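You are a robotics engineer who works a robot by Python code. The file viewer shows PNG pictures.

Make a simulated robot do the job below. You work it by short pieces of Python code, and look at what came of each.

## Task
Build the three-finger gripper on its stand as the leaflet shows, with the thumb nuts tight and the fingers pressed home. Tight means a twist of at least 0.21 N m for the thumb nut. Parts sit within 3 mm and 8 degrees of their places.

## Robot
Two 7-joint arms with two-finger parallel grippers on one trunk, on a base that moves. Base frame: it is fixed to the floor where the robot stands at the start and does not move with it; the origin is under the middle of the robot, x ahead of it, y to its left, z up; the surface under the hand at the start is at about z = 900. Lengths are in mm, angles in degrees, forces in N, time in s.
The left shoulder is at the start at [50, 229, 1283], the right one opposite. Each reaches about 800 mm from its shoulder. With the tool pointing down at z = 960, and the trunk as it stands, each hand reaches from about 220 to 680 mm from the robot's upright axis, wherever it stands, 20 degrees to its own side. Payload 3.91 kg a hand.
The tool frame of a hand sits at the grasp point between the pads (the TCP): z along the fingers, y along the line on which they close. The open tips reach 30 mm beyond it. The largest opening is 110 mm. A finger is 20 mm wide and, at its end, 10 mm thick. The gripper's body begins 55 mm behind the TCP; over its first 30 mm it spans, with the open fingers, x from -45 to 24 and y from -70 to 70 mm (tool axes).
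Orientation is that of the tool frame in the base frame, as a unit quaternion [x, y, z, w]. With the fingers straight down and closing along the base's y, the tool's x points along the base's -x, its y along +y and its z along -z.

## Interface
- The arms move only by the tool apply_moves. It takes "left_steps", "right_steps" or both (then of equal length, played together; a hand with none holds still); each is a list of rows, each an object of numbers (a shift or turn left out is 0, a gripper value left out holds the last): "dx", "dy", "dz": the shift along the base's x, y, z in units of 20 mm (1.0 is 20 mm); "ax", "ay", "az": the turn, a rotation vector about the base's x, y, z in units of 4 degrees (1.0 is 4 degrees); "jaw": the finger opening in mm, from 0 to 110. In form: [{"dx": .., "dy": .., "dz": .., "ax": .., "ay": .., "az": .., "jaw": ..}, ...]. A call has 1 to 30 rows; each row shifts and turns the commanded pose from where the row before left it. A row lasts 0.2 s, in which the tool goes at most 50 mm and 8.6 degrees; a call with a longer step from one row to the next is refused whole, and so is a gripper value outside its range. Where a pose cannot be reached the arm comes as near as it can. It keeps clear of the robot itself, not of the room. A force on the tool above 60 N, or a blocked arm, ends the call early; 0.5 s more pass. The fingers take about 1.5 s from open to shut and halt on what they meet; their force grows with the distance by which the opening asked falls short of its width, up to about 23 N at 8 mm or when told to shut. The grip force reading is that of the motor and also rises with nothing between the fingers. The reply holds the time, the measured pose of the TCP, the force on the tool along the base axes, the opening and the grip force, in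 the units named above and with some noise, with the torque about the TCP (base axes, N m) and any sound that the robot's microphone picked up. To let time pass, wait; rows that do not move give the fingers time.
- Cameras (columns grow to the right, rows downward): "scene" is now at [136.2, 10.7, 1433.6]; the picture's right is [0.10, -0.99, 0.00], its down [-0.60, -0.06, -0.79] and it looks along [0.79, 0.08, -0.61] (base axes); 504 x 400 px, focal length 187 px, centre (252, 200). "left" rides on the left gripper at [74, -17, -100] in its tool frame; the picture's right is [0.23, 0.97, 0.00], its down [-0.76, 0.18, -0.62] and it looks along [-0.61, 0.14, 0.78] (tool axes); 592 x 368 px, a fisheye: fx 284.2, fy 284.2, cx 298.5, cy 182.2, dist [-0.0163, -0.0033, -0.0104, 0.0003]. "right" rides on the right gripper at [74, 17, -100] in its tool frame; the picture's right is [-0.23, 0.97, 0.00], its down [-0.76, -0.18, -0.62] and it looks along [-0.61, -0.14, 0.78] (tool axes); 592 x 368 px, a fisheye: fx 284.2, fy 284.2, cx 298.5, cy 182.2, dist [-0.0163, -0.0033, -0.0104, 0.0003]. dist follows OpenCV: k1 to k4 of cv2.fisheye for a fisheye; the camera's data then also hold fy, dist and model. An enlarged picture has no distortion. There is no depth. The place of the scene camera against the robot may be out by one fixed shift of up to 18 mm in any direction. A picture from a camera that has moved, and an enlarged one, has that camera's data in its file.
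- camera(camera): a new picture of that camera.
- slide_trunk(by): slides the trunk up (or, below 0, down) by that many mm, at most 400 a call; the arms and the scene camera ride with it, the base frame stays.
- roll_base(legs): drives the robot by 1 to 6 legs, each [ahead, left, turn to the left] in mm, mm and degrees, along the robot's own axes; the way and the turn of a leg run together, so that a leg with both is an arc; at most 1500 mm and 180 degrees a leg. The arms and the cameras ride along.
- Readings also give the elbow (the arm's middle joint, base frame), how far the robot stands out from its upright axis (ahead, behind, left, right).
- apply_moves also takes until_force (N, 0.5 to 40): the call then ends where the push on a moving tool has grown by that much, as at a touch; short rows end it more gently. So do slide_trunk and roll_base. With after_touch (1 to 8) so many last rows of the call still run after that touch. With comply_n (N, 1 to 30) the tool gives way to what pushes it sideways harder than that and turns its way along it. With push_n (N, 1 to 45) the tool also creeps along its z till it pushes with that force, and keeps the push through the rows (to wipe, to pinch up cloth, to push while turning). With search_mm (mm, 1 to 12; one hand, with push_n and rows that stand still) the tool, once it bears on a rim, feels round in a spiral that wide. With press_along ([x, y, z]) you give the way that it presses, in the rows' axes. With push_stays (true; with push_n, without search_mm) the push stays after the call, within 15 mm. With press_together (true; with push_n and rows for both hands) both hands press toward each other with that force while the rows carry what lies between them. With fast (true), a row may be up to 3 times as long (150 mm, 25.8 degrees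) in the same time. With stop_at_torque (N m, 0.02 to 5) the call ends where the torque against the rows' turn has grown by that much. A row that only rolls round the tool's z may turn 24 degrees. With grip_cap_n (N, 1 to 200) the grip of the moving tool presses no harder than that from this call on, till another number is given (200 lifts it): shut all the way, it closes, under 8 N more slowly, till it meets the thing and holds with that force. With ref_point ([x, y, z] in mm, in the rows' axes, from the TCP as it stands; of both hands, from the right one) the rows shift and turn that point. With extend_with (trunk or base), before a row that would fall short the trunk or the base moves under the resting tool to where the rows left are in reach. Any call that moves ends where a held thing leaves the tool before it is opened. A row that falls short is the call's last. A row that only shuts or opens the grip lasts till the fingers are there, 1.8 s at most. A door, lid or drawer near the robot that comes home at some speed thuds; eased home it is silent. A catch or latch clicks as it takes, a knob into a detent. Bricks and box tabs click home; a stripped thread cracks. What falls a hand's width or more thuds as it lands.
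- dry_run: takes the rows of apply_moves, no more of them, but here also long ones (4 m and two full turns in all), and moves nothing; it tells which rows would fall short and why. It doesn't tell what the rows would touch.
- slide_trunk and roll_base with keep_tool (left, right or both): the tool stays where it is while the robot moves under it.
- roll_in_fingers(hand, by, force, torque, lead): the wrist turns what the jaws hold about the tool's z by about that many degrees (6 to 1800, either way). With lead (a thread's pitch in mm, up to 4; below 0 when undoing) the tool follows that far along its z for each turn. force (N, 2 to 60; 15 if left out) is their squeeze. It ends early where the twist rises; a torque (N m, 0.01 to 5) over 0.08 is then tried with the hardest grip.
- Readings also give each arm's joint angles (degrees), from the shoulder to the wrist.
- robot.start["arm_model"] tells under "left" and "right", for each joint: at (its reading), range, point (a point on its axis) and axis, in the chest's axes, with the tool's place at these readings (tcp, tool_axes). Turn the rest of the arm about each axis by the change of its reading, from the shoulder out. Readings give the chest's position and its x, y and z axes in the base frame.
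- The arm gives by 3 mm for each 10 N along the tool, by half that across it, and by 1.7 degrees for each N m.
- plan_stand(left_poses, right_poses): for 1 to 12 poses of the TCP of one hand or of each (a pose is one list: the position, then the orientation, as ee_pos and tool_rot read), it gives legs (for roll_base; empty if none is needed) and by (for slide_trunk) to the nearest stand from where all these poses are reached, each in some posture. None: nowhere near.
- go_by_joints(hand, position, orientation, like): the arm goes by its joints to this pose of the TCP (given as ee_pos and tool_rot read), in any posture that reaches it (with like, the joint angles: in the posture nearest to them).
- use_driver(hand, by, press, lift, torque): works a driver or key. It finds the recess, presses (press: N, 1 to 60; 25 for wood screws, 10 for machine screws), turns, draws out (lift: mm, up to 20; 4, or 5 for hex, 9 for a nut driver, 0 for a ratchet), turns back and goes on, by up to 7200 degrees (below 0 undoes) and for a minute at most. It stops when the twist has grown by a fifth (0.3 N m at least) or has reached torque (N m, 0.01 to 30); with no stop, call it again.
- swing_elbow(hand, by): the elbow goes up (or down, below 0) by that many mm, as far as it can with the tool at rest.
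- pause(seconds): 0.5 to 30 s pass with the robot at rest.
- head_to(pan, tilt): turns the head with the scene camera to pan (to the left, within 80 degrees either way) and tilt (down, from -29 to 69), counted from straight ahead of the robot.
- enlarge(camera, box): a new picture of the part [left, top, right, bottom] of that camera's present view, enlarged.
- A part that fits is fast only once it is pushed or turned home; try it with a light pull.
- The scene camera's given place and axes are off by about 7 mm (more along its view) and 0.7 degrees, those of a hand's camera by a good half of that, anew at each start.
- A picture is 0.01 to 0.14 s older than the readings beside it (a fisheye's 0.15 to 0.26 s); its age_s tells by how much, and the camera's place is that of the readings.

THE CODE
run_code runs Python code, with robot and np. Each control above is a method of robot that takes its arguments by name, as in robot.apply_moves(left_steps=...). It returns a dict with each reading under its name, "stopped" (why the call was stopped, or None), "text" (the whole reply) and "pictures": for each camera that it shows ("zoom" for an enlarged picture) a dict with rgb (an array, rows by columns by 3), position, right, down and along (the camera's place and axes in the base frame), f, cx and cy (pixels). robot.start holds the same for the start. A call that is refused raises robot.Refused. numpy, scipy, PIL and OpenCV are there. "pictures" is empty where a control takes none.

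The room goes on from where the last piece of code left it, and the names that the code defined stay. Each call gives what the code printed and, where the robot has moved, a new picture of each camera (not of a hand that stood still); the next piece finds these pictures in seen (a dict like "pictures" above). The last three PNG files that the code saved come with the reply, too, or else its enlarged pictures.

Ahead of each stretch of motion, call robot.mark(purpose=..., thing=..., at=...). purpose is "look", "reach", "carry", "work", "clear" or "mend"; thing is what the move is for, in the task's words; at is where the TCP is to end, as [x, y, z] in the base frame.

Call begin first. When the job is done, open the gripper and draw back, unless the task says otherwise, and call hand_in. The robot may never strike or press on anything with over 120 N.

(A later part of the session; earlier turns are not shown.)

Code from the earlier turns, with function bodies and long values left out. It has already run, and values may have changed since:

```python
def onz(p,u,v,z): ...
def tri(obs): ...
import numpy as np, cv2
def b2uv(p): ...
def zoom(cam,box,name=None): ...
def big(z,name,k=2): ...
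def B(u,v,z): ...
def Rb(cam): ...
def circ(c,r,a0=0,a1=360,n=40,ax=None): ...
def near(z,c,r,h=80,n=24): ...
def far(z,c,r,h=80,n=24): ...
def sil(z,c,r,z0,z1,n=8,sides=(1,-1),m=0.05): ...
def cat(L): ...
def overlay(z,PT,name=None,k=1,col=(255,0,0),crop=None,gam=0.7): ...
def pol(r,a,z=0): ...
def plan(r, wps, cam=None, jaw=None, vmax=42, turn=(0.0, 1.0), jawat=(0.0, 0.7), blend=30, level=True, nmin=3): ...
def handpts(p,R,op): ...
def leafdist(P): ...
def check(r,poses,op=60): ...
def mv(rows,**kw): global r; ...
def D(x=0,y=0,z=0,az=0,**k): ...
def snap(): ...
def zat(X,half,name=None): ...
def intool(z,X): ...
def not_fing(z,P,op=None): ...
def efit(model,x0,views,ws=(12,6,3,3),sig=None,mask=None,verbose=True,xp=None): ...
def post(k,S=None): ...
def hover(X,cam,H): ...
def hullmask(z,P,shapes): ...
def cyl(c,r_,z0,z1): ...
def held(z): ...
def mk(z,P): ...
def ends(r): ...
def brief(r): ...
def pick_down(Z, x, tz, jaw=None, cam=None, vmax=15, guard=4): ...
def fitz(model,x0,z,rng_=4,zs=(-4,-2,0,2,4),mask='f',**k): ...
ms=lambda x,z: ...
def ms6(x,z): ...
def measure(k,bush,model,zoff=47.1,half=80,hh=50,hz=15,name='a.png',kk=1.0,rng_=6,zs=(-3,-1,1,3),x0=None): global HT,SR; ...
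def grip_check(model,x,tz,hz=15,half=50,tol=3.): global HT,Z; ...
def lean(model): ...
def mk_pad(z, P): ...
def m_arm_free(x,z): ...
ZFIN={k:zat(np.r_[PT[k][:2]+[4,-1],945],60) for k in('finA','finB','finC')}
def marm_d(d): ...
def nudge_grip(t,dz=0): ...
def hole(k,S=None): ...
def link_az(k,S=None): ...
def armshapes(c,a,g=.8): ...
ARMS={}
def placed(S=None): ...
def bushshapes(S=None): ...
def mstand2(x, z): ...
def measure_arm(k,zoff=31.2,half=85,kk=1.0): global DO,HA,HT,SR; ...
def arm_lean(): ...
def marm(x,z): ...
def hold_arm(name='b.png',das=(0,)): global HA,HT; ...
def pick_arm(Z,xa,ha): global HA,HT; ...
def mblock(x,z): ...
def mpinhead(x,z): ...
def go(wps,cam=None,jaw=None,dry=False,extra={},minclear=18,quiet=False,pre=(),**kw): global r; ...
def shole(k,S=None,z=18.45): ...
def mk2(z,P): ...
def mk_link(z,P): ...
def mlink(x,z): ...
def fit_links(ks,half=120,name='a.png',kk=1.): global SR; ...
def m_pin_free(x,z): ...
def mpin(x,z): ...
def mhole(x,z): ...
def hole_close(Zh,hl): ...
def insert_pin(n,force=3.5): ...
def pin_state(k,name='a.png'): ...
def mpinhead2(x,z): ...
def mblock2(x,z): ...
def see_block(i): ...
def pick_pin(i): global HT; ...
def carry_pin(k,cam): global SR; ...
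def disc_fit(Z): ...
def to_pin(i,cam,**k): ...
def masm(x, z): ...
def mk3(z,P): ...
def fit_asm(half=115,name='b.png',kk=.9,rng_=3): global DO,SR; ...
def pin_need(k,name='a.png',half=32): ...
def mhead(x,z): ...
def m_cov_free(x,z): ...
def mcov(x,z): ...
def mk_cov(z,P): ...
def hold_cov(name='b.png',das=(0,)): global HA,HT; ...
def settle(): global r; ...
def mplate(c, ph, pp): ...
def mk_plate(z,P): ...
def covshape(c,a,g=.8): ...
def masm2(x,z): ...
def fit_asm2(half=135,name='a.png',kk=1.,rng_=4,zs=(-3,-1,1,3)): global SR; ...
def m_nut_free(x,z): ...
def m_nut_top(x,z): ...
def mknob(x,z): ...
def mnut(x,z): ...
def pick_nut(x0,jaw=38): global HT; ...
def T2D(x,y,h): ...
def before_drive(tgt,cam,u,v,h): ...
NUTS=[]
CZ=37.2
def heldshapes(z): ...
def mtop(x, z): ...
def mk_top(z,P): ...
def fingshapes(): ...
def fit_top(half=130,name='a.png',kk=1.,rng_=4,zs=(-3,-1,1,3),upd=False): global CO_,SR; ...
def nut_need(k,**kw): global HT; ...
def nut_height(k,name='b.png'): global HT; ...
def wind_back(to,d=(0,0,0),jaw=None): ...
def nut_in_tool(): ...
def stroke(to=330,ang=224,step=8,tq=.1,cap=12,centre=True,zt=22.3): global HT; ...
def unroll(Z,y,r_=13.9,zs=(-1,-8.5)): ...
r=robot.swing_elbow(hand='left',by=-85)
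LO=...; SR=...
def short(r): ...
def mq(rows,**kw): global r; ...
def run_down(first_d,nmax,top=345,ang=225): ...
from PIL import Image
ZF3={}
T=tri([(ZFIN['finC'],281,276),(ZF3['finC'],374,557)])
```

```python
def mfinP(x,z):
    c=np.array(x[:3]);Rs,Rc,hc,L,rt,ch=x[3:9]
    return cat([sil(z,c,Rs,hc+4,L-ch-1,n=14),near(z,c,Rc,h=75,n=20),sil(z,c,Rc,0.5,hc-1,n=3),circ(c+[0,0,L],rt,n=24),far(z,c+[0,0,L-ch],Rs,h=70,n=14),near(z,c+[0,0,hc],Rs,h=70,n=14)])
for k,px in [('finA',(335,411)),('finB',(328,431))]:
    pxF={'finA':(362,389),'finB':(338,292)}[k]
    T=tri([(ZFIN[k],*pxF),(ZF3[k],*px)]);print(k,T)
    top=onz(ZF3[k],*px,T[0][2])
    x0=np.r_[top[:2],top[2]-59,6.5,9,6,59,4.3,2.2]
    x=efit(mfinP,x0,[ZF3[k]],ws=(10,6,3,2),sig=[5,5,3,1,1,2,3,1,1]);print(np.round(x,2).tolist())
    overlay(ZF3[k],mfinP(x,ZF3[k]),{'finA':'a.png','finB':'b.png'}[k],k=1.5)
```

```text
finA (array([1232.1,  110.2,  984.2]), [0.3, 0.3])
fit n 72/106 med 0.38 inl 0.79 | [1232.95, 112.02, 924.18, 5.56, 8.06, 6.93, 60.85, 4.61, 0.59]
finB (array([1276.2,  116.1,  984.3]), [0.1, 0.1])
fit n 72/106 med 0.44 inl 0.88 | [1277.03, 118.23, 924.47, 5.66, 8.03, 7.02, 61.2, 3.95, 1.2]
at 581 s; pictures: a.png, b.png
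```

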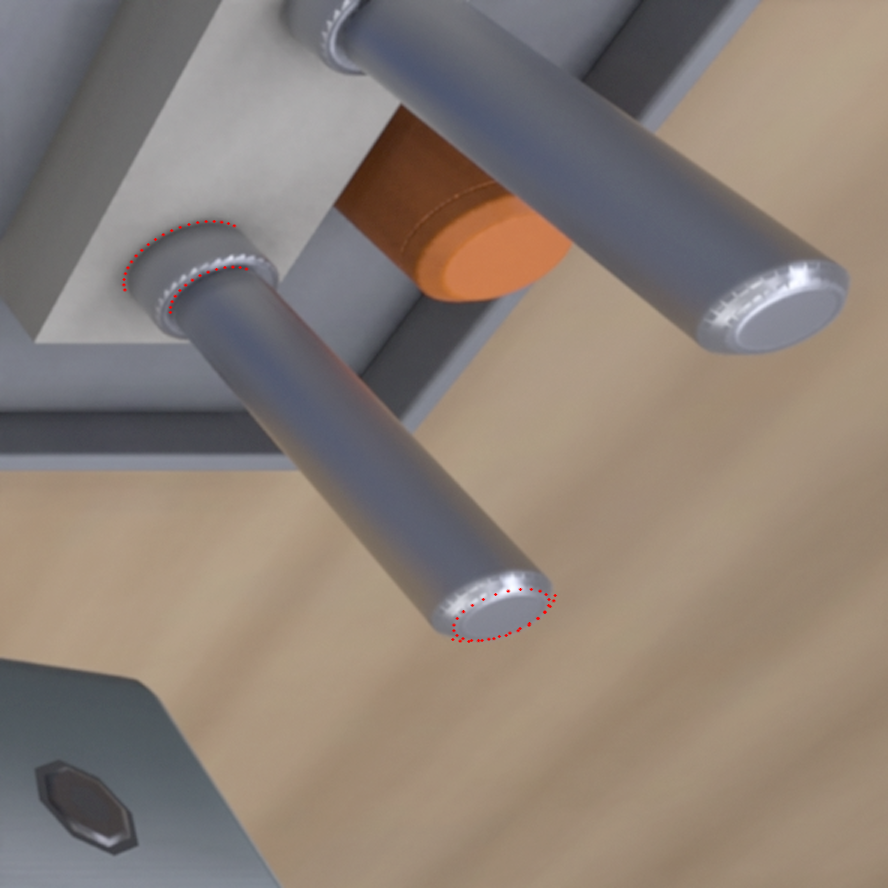

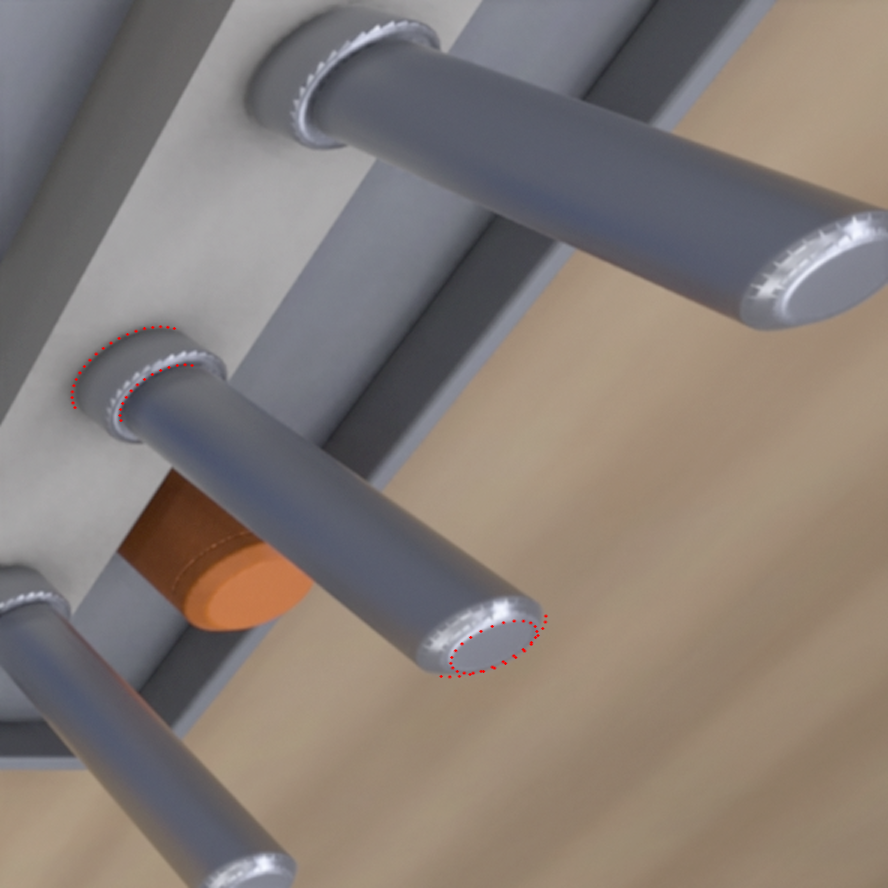

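```python
print(sil(ZF3['finA'],np.array([1232.,112,924]),6,10,50,n=2)[0])
def mfinP(x,z):
    c=np.array(x[:3]);Rs,Rc,hc,L,rt,ch=x[3:9];b=c[2]
    return cat([sil(z,c,Rs,b+hc+4,b+L-ch-1,n=14),near(z,c,Rc,h=75,n=20),sil(z,c,Rc,b+0.5,b+hc-1,n=3),circ(c+[0,0,L],rt,n=24),near(z,c+[0,0,L-ch],Rs,h=70,n=14),near(z,c+[0,0,hc],Rs,h=70,n=14)])
FX={}
for k,px in [('finA',(335,411)),('finB',(328,431))]:
    top=onz(ZF3[k],*px,984.3)
    x0=np.r_[top[:2],top[2]-61,6.5,9,7,61,4.3,2.]
    x=efit(mfinP,x0,[ZF3[k]],ws=(10,6,3,2),sig=[5,5,1,1,1,2,3,1,1]);print(np.round(x,2).tolist());FX[k]=x
    overlay(ZF3[k],mfinP(x,ZF3[k]),{'finA':'a.png','finB':'b.png'}[k],k=1.5)
x0=FX['finB'].copy();x0[:2]=onz(ZFIN['finB'],338,292,x0[2]+x0[6])[:2]
x=efit(lean(mfinP),np.r_[x0,0,0],[ZFIN['finB']],ws=(10,6,3,2),sig=[5,5,1,1,1,1,1,1,1,1,1]);print(np.round(x,2).tolist());overlay(ZFIN['finB'],lean(mfinP)(x,ZFIN['finB']),'c.png',k=1.5)
```

```text
[[1227.1  115.4   12. ]
 [1227.1  115.4   48. ]
 [1237.1  108.9   12. ]
 [1237.1  108.9   48. ]]
fit n 106/106 med 0.42 inl 0.91 | [1232.39, 111.11, 923.2, 5.9, 7.96, 7.37, 61.29, 4.65, 1.35]
fit n 105/106 med 0.46 inl 0.90 | [1276.55, 117.04, 923.21, 5.92, 7.98, 7.4, 61.74, 3.98, 1.82]
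fit n 103/106 med 0.42 inl 0.84 | [1276.52, 115.77, 923.11, 5.81, 6.79, 7.49, 61.61, 3.8, 1.63, -0.16, -0.07]
at 581 s; pictures: a.png, b.png, c.png
```

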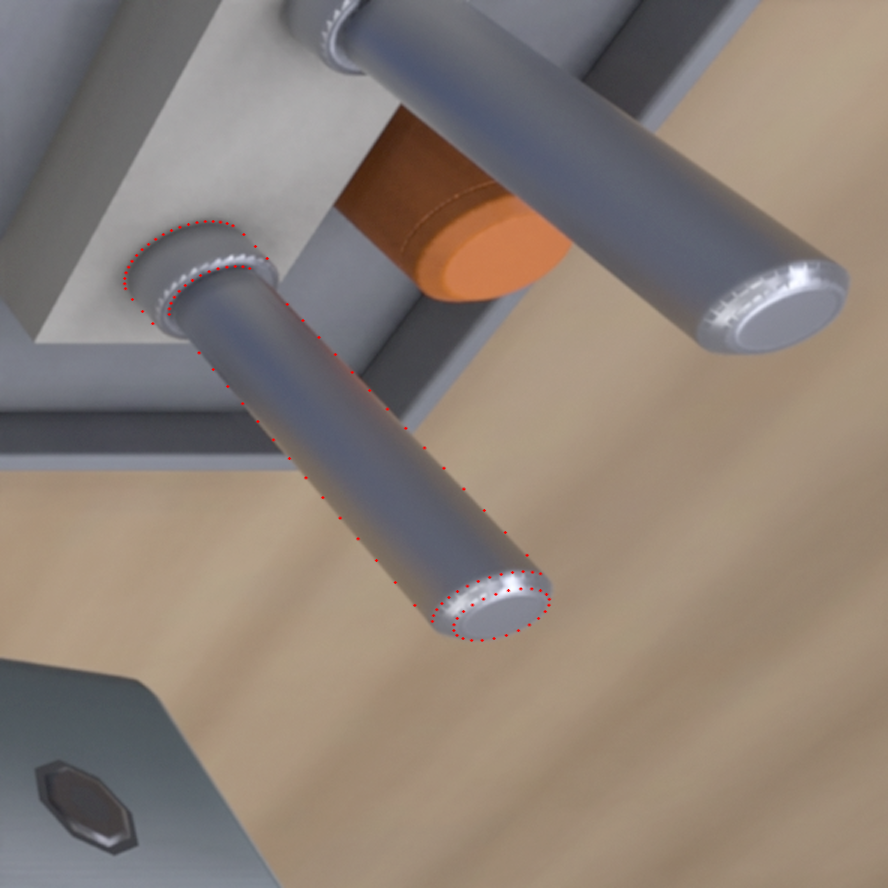

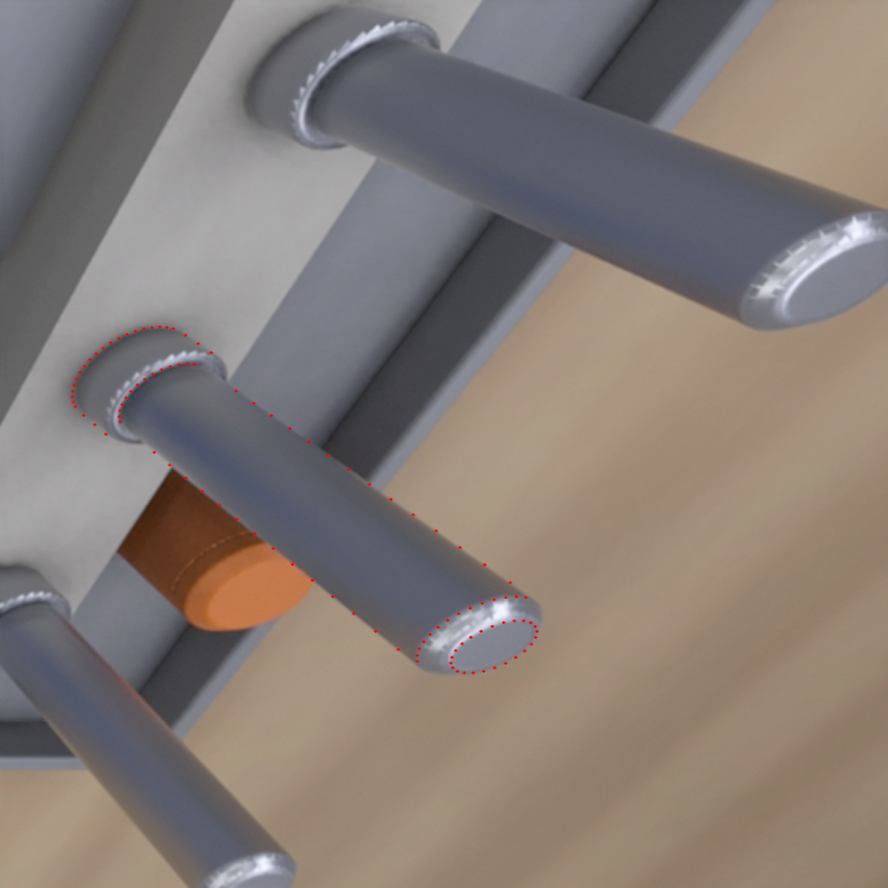

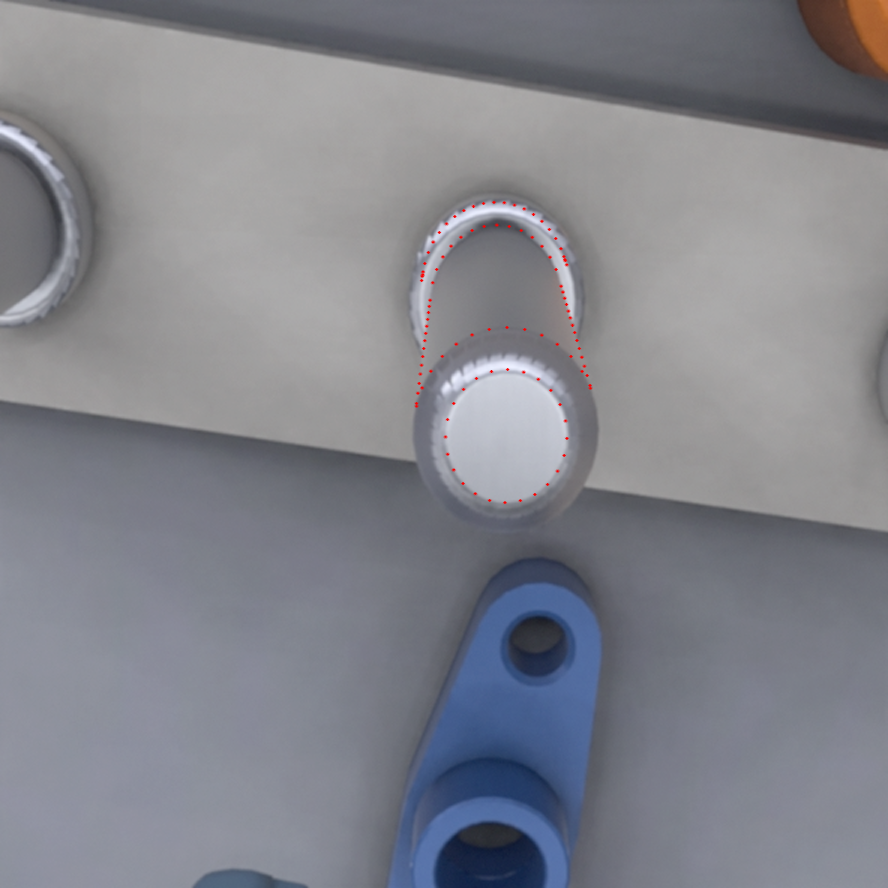

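```python
FD=[5.9,8.0,7.35,61.5,3.9,1.8]
def mfin(x,z): return mfinP(np.r_[x[:3],FD],z)
def hole(k,S=None,lo=None,az=None):
    S=SR if S is None else S
    return post(k,S)+np.r_[(LO[k] if lo is None else lo)[:2],0]+pol(41.85,ARMS[k] if az is None else az)+[0,0,18.45]
for k in range(3):
    h=hole(k);print(k,h,b2uv(h),[(c,round(leafdist(handpts(h+[0,0,38.8],Rb(c),26)))) for c in (250,270,285,300,320,350)])
fC=np.array([1321.4,122.5,923.2])
p=np.array(r['left_ee_pos'])
W=[p+[0,0,42],B(700,-310,1098),np.r_[fC[:2],1075],np.r_[fC[:2],1030]]
rows=go(W,cam=280,jaw=26,pre=[D(jaw=36)],dry=True,jawat=(.3,.8))
rows=go(W+[np.r_[fC[:2],962]],cam=280,jaw=26,pre=[D(jaw=36)],dry=True,jawat=(.3,.8))
Image.fromarray(np.zeros((8,8,3),np.uint8)).save('z.png')
```

```text
0 [769.4  31.2 989.2] [ 353.  -293.9] [(250, 56), (270, 77), (285, 61), (300, 49), (320, 41), (350, 46)]
1 [635.2  40.7 989.2] [ 223.2 -258.6] [(250, 24), (270, 43), (285, 28), (300, 17), (320, 10), (350, 15)]
2 [692.1 -77.6 989.2] [ 256.1 -385.7] [(250, 146), (270, 167), (285, 151), (300, 139), (320, 130), (350, 136)]
19 rows; arm clear 41 hand clear 52 short 0.0 q end [ 78.  93. -96.  49. -77.  77.  -2.]
21 rows; arm clear 41 hand clear 52 short 0.0 q end [  69.   87. -107.   42.  -61.   65.   -7.]
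at 581 s; pictures: scene, z.png
```

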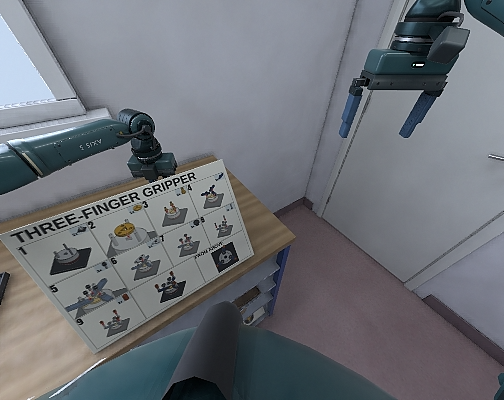

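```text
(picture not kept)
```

```python
print(r['left_joint angles'],r['left_elbow'],r['chest position'])
h1=hole(1)
Wall=W+[np.r_[fC[:2],962],np.r_[fC[:2],1070],B(700,-310,1098),B(300,-290,1100),h1+[0,0,100],h1+[0,0,38.8]]
rows,poses=plan(r,Wall,272,26,turn=(0,.3));print(check(r,poses))
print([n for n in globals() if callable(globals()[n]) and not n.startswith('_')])
```

```text
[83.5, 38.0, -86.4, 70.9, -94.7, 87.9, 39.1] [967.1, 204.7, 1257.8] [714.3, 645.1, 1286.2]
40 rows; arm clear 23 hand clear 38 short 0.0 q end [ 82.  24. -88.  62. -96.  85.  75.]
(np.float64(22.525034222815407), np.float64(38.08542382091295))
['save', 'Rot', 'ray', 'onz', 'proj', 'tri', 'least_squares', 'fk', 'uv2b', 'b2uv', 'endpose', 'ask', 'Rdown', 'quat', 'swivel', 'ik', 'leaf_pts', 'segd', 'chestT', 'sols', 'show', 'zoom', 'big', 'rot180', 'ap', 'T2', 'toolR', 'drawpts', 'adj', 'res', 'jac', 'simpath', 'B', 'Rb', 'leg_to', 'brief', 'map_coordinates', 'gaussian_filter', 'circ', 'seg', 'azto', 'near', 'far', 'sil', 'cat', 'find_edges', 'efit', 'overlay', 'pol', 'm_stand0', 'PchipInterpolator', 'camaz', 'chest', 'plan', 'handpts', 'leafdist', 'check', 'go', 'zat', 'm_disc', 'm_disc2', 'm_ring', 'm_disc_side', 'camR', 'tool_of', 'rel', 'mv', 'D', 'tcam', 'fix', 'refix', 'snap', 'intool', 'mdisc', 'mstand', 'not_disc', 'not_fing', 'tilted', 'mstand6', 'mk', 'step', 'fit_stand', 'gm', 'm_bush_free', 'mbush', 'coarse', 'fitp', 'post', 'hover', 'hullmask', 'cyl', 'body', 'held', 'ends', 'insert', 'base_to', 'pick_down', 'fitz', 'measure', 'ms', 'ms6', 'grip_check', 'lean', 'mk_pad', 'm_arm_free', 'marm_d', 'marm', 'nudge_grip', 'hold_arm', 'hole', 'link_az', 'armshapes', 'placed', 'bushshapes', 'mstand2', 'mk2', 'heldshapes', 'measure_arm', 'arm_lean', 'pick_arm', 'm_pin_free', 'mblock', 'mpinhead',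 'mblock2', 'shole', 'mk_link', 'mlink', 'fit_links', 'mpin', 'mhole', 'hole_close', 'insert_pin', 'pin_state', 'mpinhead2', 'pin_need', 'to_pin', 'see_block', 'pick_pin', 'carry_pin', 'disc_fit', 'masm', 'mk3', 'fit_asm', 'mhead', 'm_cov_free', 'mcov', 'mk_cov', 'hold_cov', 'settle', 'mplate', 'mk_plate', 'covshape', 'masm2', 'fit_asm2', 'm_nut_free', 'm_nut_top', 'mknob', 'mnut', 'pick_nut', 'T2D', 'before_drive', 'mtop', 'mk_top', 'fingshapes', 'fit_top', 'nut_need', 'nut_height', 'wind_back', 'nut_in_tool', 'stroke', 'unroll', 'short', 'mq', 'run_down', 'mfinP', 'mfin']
at 581 s; pictures: none, as the robot has not moved
```

```python
import types
def names(c):
    s=set(c.co_names)
    for k in c.co_consts:
        if isinstance(k,types.CodeType): s|=names(k)
    return s
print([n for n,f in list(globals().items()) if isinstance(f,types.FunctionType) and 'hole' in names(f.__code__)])
```

```text
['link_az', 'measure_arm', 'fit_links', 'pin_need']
at 581 s; pictures: none, as the robot has not moved
```

```python
fhole=hole
robot.mark(purpose='clear',thing='thumb nut',at=[729,20,1095])
mv([D(jaw=36),D(z=8),D(z=17,az=8),D(z=14,az=8)])
r=robot.swing_elbow(hand='left',by=55);brief(r)
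p=np.array(r['left_ee_pos'])
W=[B(700,-310,1098),np.r_[fC[:2],1075],np.r_[fC[:2],1030]]
Wall=W+[np.r_[fC[:2],962],np.r_[fC[:2],1070],B(700,-310,1098),B(300,-290,1100),h1+[0,0,100],h1+[0,0,38.8]]
rows,poses=plan(r,Wall,272,26,turn=(0,.3));print(check(r,poses))
Z,x=fit_top()
```

```text
t583.3 tcp [ 728.4   20.9 1092.7] cam 258.0 tilt [-0.1 -0.1] F [-0.3, -0.1, -0.9] T [0.02, 0.01, 0.02] open 35.7 grip 0.0 q [87, 38, -85, 72, -94, 92, 55] elb 1270 ch 1286
t584.5 tcp [ 728.3   20.9 1093. ] cam 258.0 tilt [-0.1 -0.1] F [0.0, 0.2, 0.5] T [0.01, 0.03, 0.03] open 35.7 grip 0.0 q [102, 37, -111, 72, -77, 80, 54] elb 1329 ch 1286
40 rows; arm clear 44 hand clear 38 short 0.0 q end [  94.   22. -112.   62.  -76.   73.   74.]
(np.float64(43.70376653031266), np.float64(37.9836260812887))
fit n 268 med 0.55 inl 0.82 | [700.6  -1.4 972.2  36.2] cover [0.23, 0.23, -0.17] links [[0.4, -0.1, 16.5], [-0.5, -0.1, 136.7], [-0.4, 0.6, 254.1]]
at 585 s; pictures: scene, left, a.png
```

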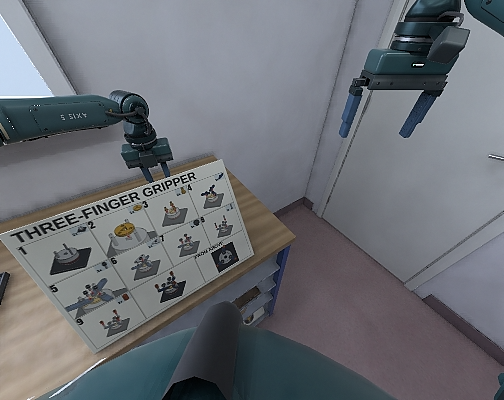

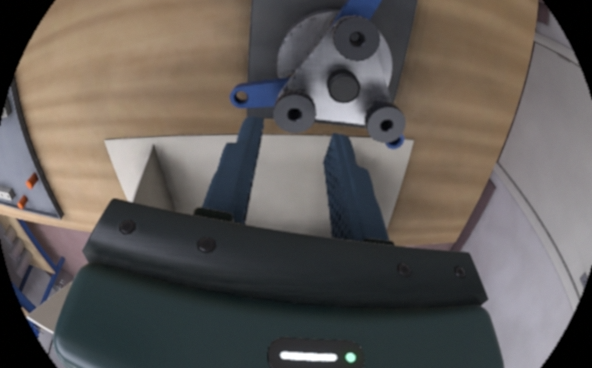

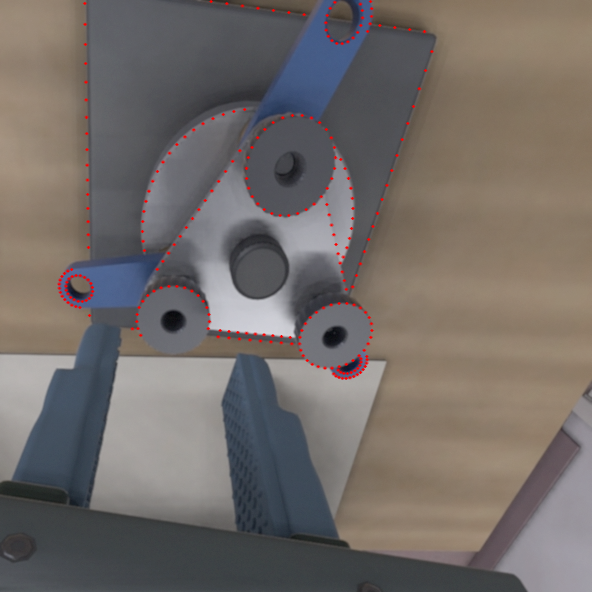

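```python
robot.mark(purpose='reach',thing='finger',at=[1321,122,962])
go(W,cam=274,jaw=26,turn=(0,.4));settle();print(short(r))
Z=zat(fC+[0,0,32],55);x=fitz(mfin,fC,Z,6,zs=(-3,0,3));print(x,intool(Z,x));overlay(Z,mfin(x,Z),'a.png')
```

```text
18 rows; arm clear 96 hand clear 66 short 0.0 q end [ 111.   94. -124.   49.  -83.   79.   -7.]
t588.5 tcp [1321.   124.5 1029.9] cam 273.9 tilt [-0.1  0.1] F [-0.1, 0.0, 0.6] T [0.02, -0.02, -0.04] open 25.6 grip 0.1 q [104, 95, -116, 50, -83, 80, -7] elb 1270 ch 1282
cam 274 z 1028.3 F [1.2, -0.4, -0.2] Tz 0.03 open 25.6 elb 1272 
fit n 102 med 0.67 inl 0.75 | [1321.8  121.1  922.2] [  2.7   1.2 104.5]
at 589 s; pictures: scene, left, a.png
```

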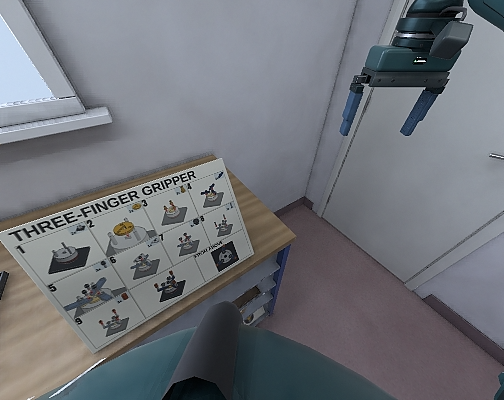

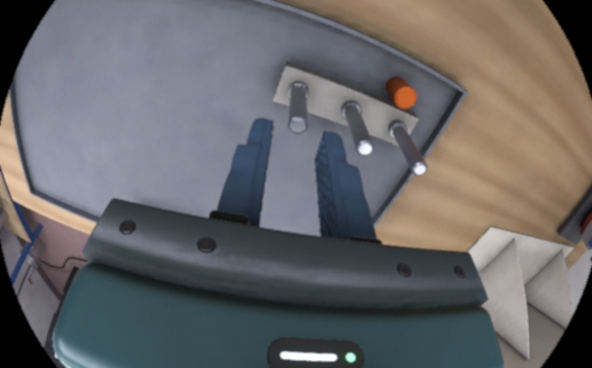

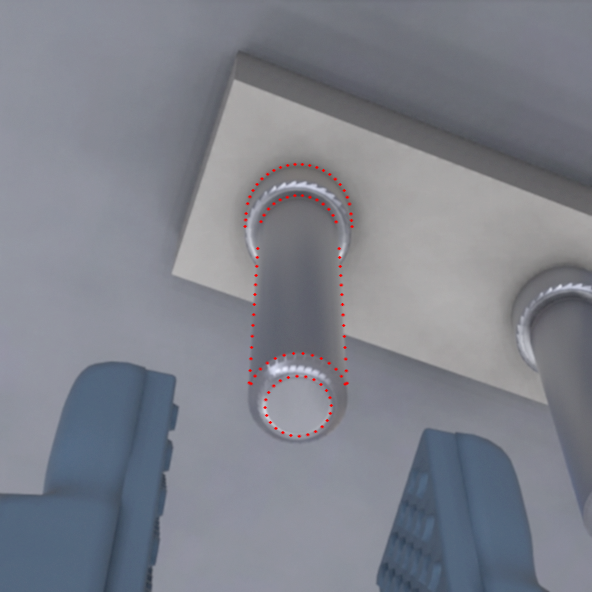

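```python
def mfinP(x,z):
    c=np.array(x[:3]);Rs,Rc,hc,L,rt,ch=x[3:9];b=c[2]
    return cat([sil(z,c,Rs,b+hc+6,b+L-ch-1,n=14),near(z,c,Rc,h=75,n=20),sil(z,c,Rc,b+0.5,b+hc-1,n=3),circ(c+[0,0,L],rt,n=24),circ(c+[0,0,L-ch],Rs,n=24),near(z,c+[0,0,hc],Rs,h=70,n=14)])
y=efit(lean(mfinP),np.r_[x,FD,0,0],[Z],ws=(4,3,2,2),sig=[5,5,3,.3,.3,1,.3,.5,.5,1,1],mask=not_fing);print(np.round(y,2).tolist(),intool(Z,y[:3]))
overlay(Z,lean(mfinP)(y,Z),'a.png')
ZC4=zat([1247,79,920],32,'b.png')
ZFB4=zat([1277,116,955],55);ZFA4=zat([1232,110,955],55)
```

```text
fit n 112/116 med 0.49 inl 0.82 | [1321.94, 120.86, 921.74, 5.87, 7.67, 6.09, 61.54, 4.17, 1.25, -0.2, 0.01] [  3.    1.1 104.9]
at 589 s; pictures: a.png, b.png
```

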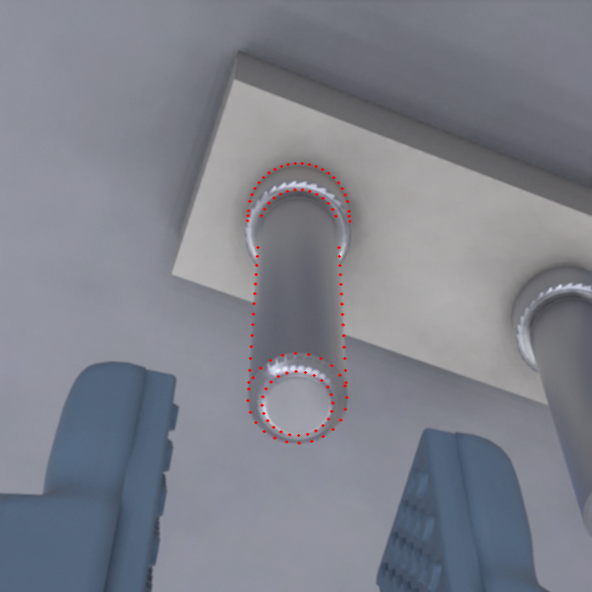

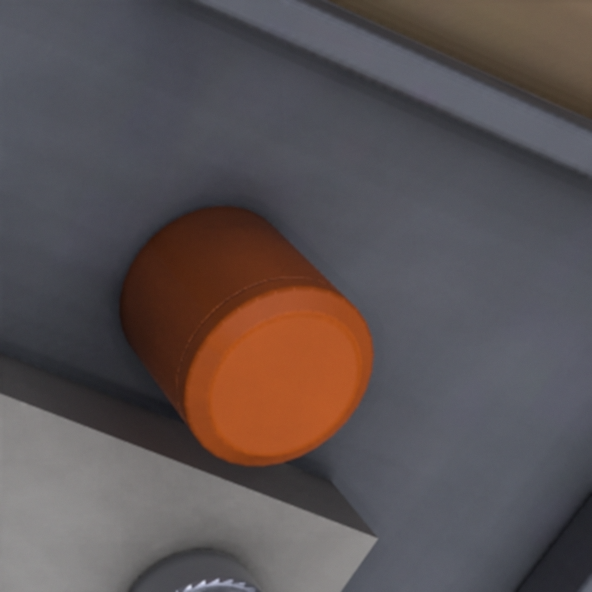

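```python
FD=[5.88,7.8,6.8,61.5,4.1,1.3]
x=y[:3].copy()
pick_down(Z,x,39.5,jaw=26,vmax=20);settle()
Z=zat(x+[0,0,32],85);x=fitz(mfin,x,Z,4,zs=(-2,0,2));t=intool(Z,x);print(x,t);overlay(Z,mfin(x,Z),'a.png',k=1.3)
```

```text
t592.7 tcp [1321.   119.8  963.2] cam 273.9 tilt [ 0. -0.] F [-0.1, -0.4, 1.3] T [0.0, 0.02, -0.01] open 25.6 grip 0.1 q [90, 87, -128, 42, -60, 66, -13] elb 1270 ch 1282
fit n 114 med 0.84 inl 0.75 | [1320.6  121.4  921.8] [-1.5 -0.2 40.6]
at 593 s; pictures: scene, left, a.png
```

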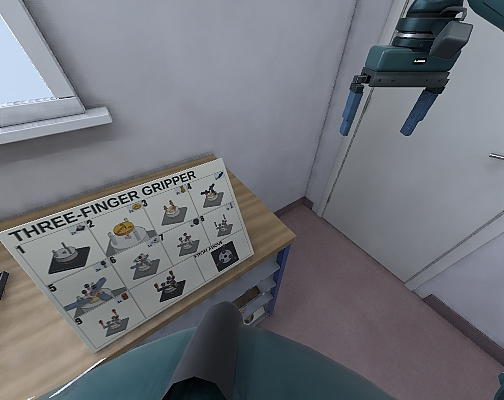

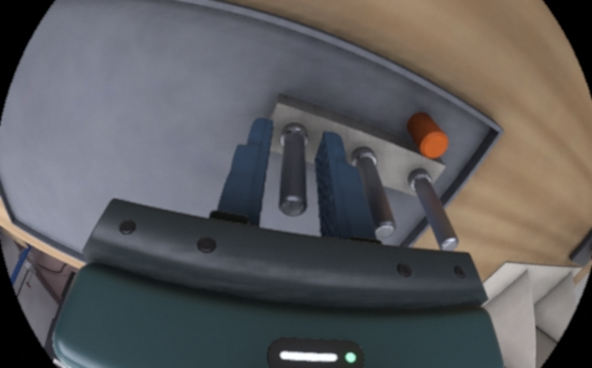

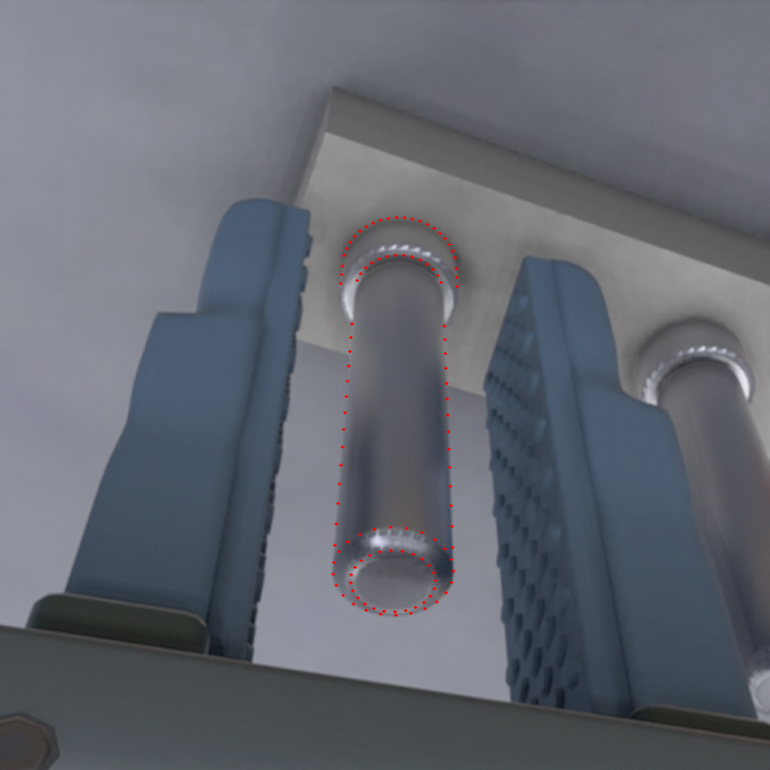

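```python
nudge_grip(t,-1.2);settle()
Z=zat(x+[0,0,32],85)
y=efit(lean(mfin),np.r_[Z['tcp']+Z['R']@[0,0,39.4],0,0],[Z],ws=(8,5,3,2,2),sig=[3,3,3,2,2],mask=mk_pad);HT=intool(Z,y[:3]);print(y,HT)
overlay(Z,lean(mfin)(y,Z),'a.png',k=1.3);print(short(r))
```

```text
t594.1 tcp [1322.1  121.9  963.3] cam 273.9 tilt [ 0. -0.] F [-0.3, 0.2, -0.3] T [-0.02, 0.04, -0.02] open 11.2 grip 23.1 q [90, 87, -128, 43, -60, 65, -12] elb 1268 ch 1282
fit n 56/116 med 0.57 inl 0.79 | [1322.2  121.4  922.6    0.1   -0.2] [ 0.3 -0.3 38.9]
cam 274 z 963.3 F [0.1, -0.8, -0.3] Tz -0.03 open 11.2 elb 1268
at 595 s; pictures: scene, left, a.png
```

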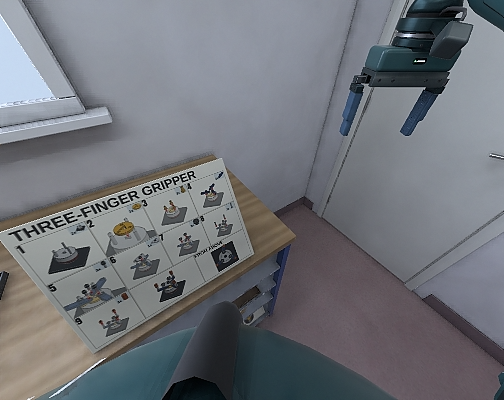

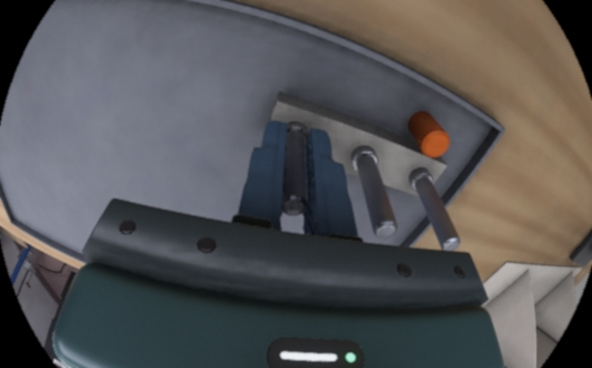

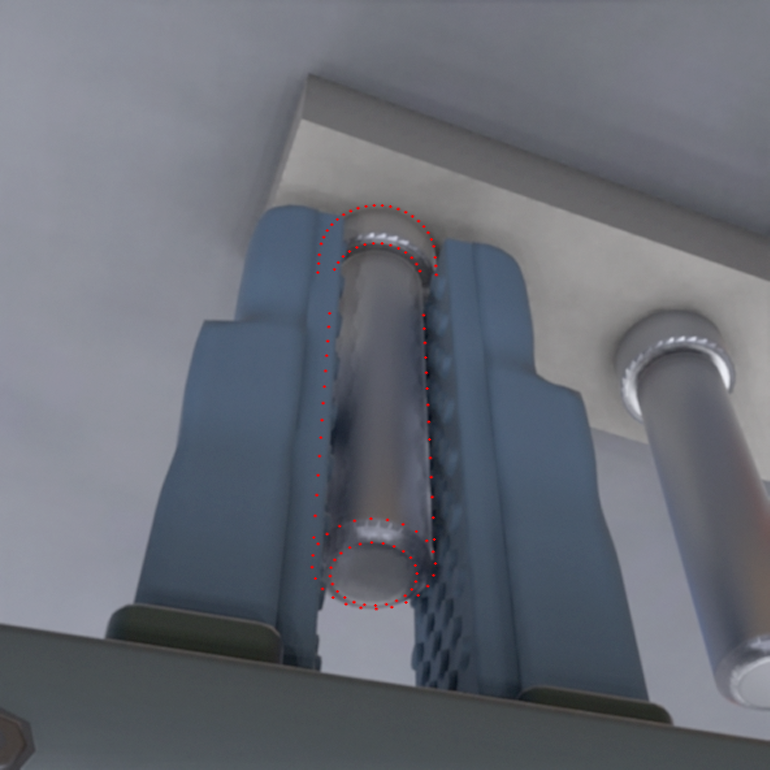

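```python
robot.mark(purpose='carry',thing='finger',at=[635,41,1028])
mv([D(z=2)]+[D(z=4.5)]*5,until_force=6)
settle()
Z=zat(held(snap())+[0,0,-3],32,'a.png')
```

```text
t596.2 tcp [1321.1  120.9  988.2] cam 273.9 tilt [ 0. -0.] F [1.1, 0.3, -0.5] T [0.0, -0.04, 0.02] open 11.2 grip 23.1 q [96, 90, -123, 46, -70, 70, -9] elb 1271 ch 1282
at 597 s; pictures: scene, left, a.png
```

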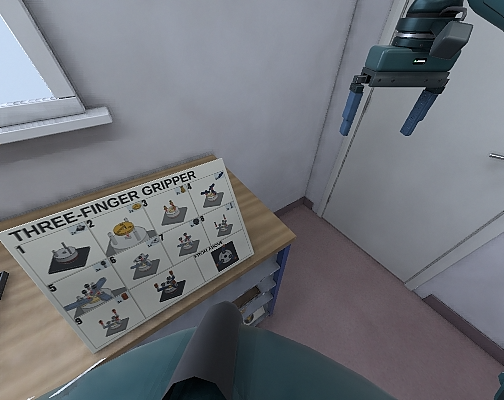

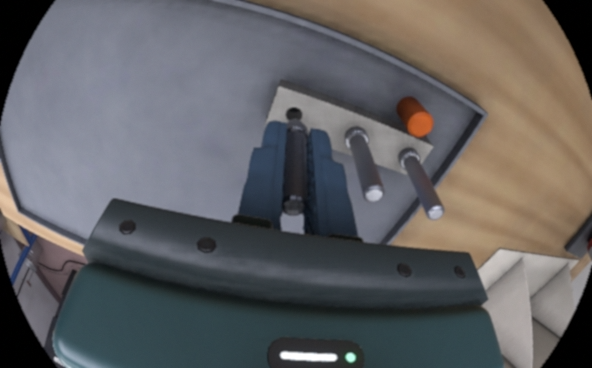

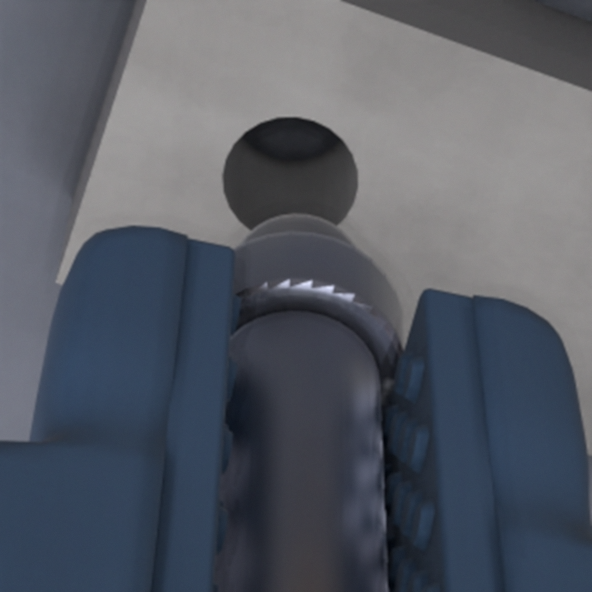

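```python
def mfoot(x,z,st=None):
    c=np.array(x[:3]);rs,ds=(x[3:5] if len(x)>3 else STUB)
    return cat([near(z,c,FD[1],h=70,n=26),near(z,c-[0,0,ds],rs,h=45,n=16),near(z,c+[0,0,FD[2]],FD[0],h=70,n=20)])
y=efit(mfoot,np.r_[held(Z),4.9,8.5],[Z],ws=(10,6,3,2),sig=[2,2,.5,.3,3],mask=mk_pad);print(np.round(y,2).tolist(),intool(Z,y[:3]))
def mh(x,z): return cat([circ(x[:3],x[3],n=40)])
mkh=lambda z,P: hullmask(z,P,[cyl(held(z),5.3,-10,0),cyl(held(z),8.3,0,7)])
hb=efit(mh,np.r_[held(Z)[:2],held(Z)[2]-24.5,5.3],[Z],ws=(10,6,3,2),sig=[3,3,.1,1],mask=mkh);print(np.round(hb,2).tolist(),intool(Z,hb[:3]))
overlay(Z,cat([mfoot(y,Z),mh(hb,Z)]),'a.png',k=1.3)
p=np.array(r['left_ee_pos']);h1=fhole(1);H=hover(h1+[0,0,26],272,HT);print(H)
W=[np.r_[p[:2],1075],B(700,-310,1100),B(330,-295,1104),H+[0,0,45],H]
rows=go(W,cam=272,dry=True,blend=25)
```

```text
fit n 44/62 med 0.62 inl 0.77 | [1321.39, 120.81, 947.26, 4.76, 8.11] [ 0.3 -0.4 39. ]
fit n 28/40 med 0.14 inl 1.00 | [1321.81, 121.37, 922.9, 5.46] [-0.1 -0.9 63.4]
[ 635.5   41.3 1055.6]
22 rows; arm clear 59 hand clear 37 short 0.0 q end [  93.   23. -104.   63.  -81.   80.   75.]
at 597 s; pictures: scene, a.png
```

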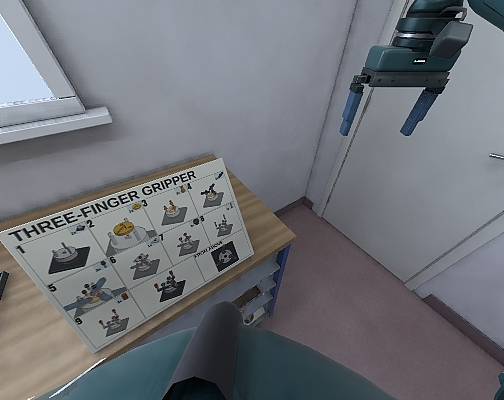

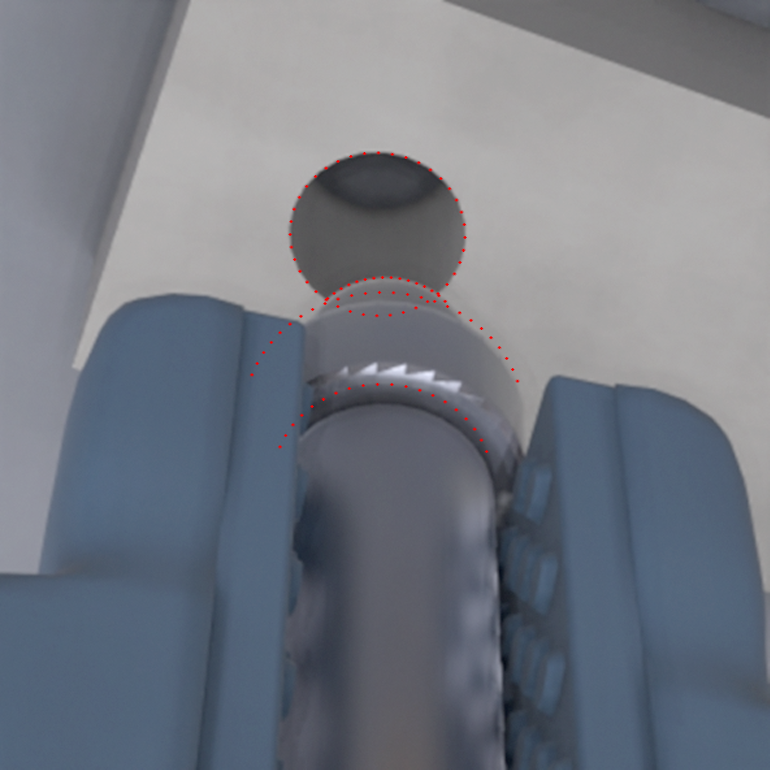

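```python
STUB=(4.85,8.4);HT=np.array([0,-.4,39.])
def heldshapes(z): return [cyl(held(z),5.3,-9.5,0),cyl(held(z),8.3,0,7.3),cyl(held(z),6.2,7,62)]
go(W,cam=272,blend=25);settle();print(short(r))
Z,x=fit_top(half=140)
Zh=zat(held(Z)+[0,0,-12],36,'b.png')
```

```text
22 rows; arm clear 59 hand clear 37 short 0.0 q end [  93.   23. -104.   63.  -81.   80.   75.]
t601.6 tcp [ 635.9   42.5 1054.1] cam 272.2 tilt [0.2 0. ] F [-0.7, 0.5, -1.0] T [-0.03, -0.04, 0.01] open 11.2 grip 23.2 q [90, 24, -98, 63, -86, 83, 76] elb 1280 ch 1280
cam 272 z 1054.1 F [-0.2, -1.2, -0.9] Tz 0.0 open 11.2 elb 1280 
fit n 211 med 0.53 inl 0.89 | [700.2  -0.5 971.   36.1] cover [0.14, 0.09, -0.06] links [[1.0, 0.1, 16.4], [-0.7, 0.0, 136.6], [-0.4, 0.4, 254.4]]
at 602 s; pictures: scene, left, a.png, b.png
```

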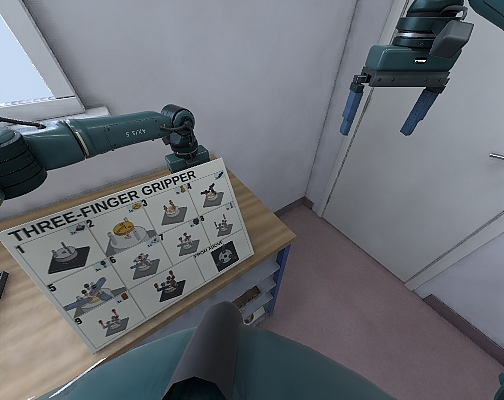

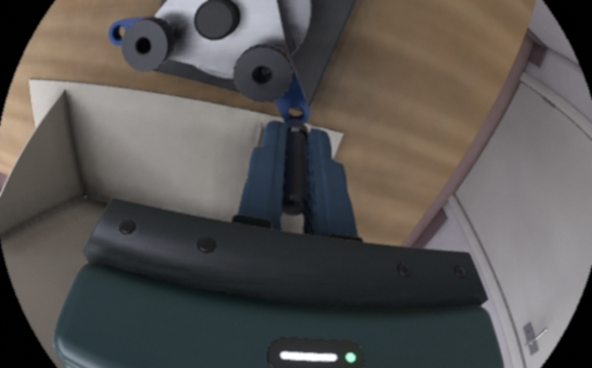

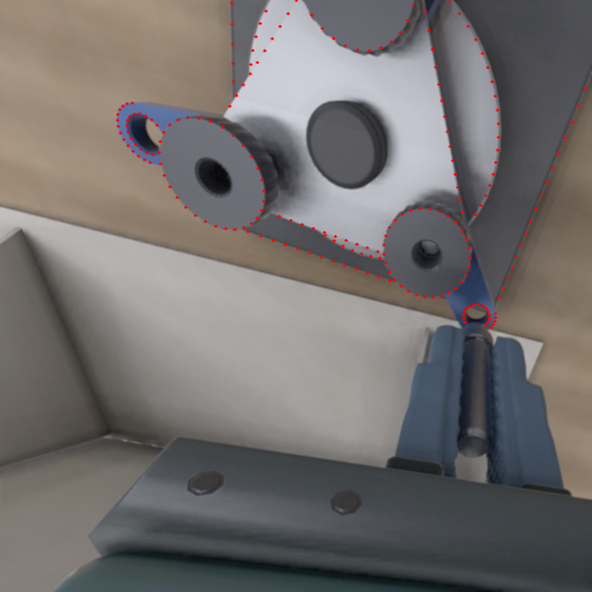

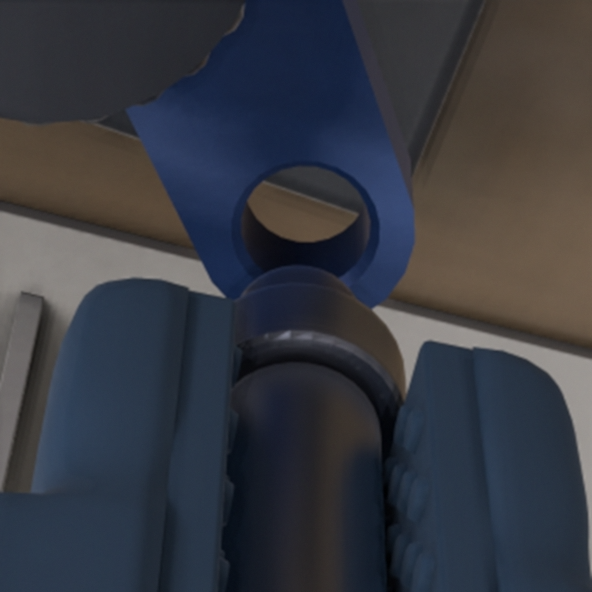

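```python
def mfh(x,z):
    c=np.array(x[:3]);return cat([circ(c,5.92,n=40),near(z,c-[0,0,.9],5.0,h=70,n=16),circ(c,8.8,x[3]-80,x[3]+80,20)])
def mk_fh(z,P): return mk_pad(z,P)&hullmask(z,P,heldshapes(z)+[cyl(post(k,SR),15,CZ+12,CZ+22.3) for k in NUTS])
def fin_need(k,name='b.png',top=True):
    if top: Z,x=fit_top(half=140);o=x[7+3*k:10+3*k];fin_need.o=o
    o=fin_need.o;hl=fhole(k,SR,o[:2],o[2])
    Zh=zat(held(snap())+[0,0,-10],36)
    if top: hl=hl+(Zh['tcp']-Z['tcp'])
    y=efit(mfh,np.r_[hl,o[2]],[Zh],ws=(8,5,3,2),sig=[2,2,.01,.01],mask=mk_fh)
    s=efit(lambda x,z:near(z,np.array(x[:3])-[0,0,STUB[1]],STUB[0],h=45,n=20),held(Zh),[Zh],ws=(6,4,2),sig=[1,1,.01],mask=mk_pad)
    n=y[:3]-held(Zh);print('hole vs model',np.round(y[:3]-hl,2).tolist(),'stub in tool',intool(Zh,s),'need',np.round(n,2).tolist(),'by stub',np.round(y[:3]-s,2).tolist())
    overlay(Zh,cat([mfh(y,Zh),near(Zh,s-[0,0,STUB[1]],STUB[0],h=45,n=20)]),name,k=1.3,gam=.55);return n,y[:3]-s
n,ns=fin_need(1)
zoom('left',[225,95,305,175],'c.png');
```

```text
fit n 215 med 0.55 inl 0.88 | [700.2  -0.5 971.1  36.1] cover [0.13, 0.08, -0.03] links [[1.0, 0.1, 16.4], [-0.7, 0.0, 136.6], [-0.4, 0.4, 254.4]]
fit n 54/76 med 1.22 inl 0.59 | fit n 20/20 med 0.12 inl 1.00 | hole vs model [0.07, -0.23, 0.0] stub in tool [ 0.2 -0.3 39. ] need [-0.56, -0.36, -25.14] by stub [-0.53, -0.16, -25.14]
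at 602 s; pictures: a.png, b.png, c.png
```

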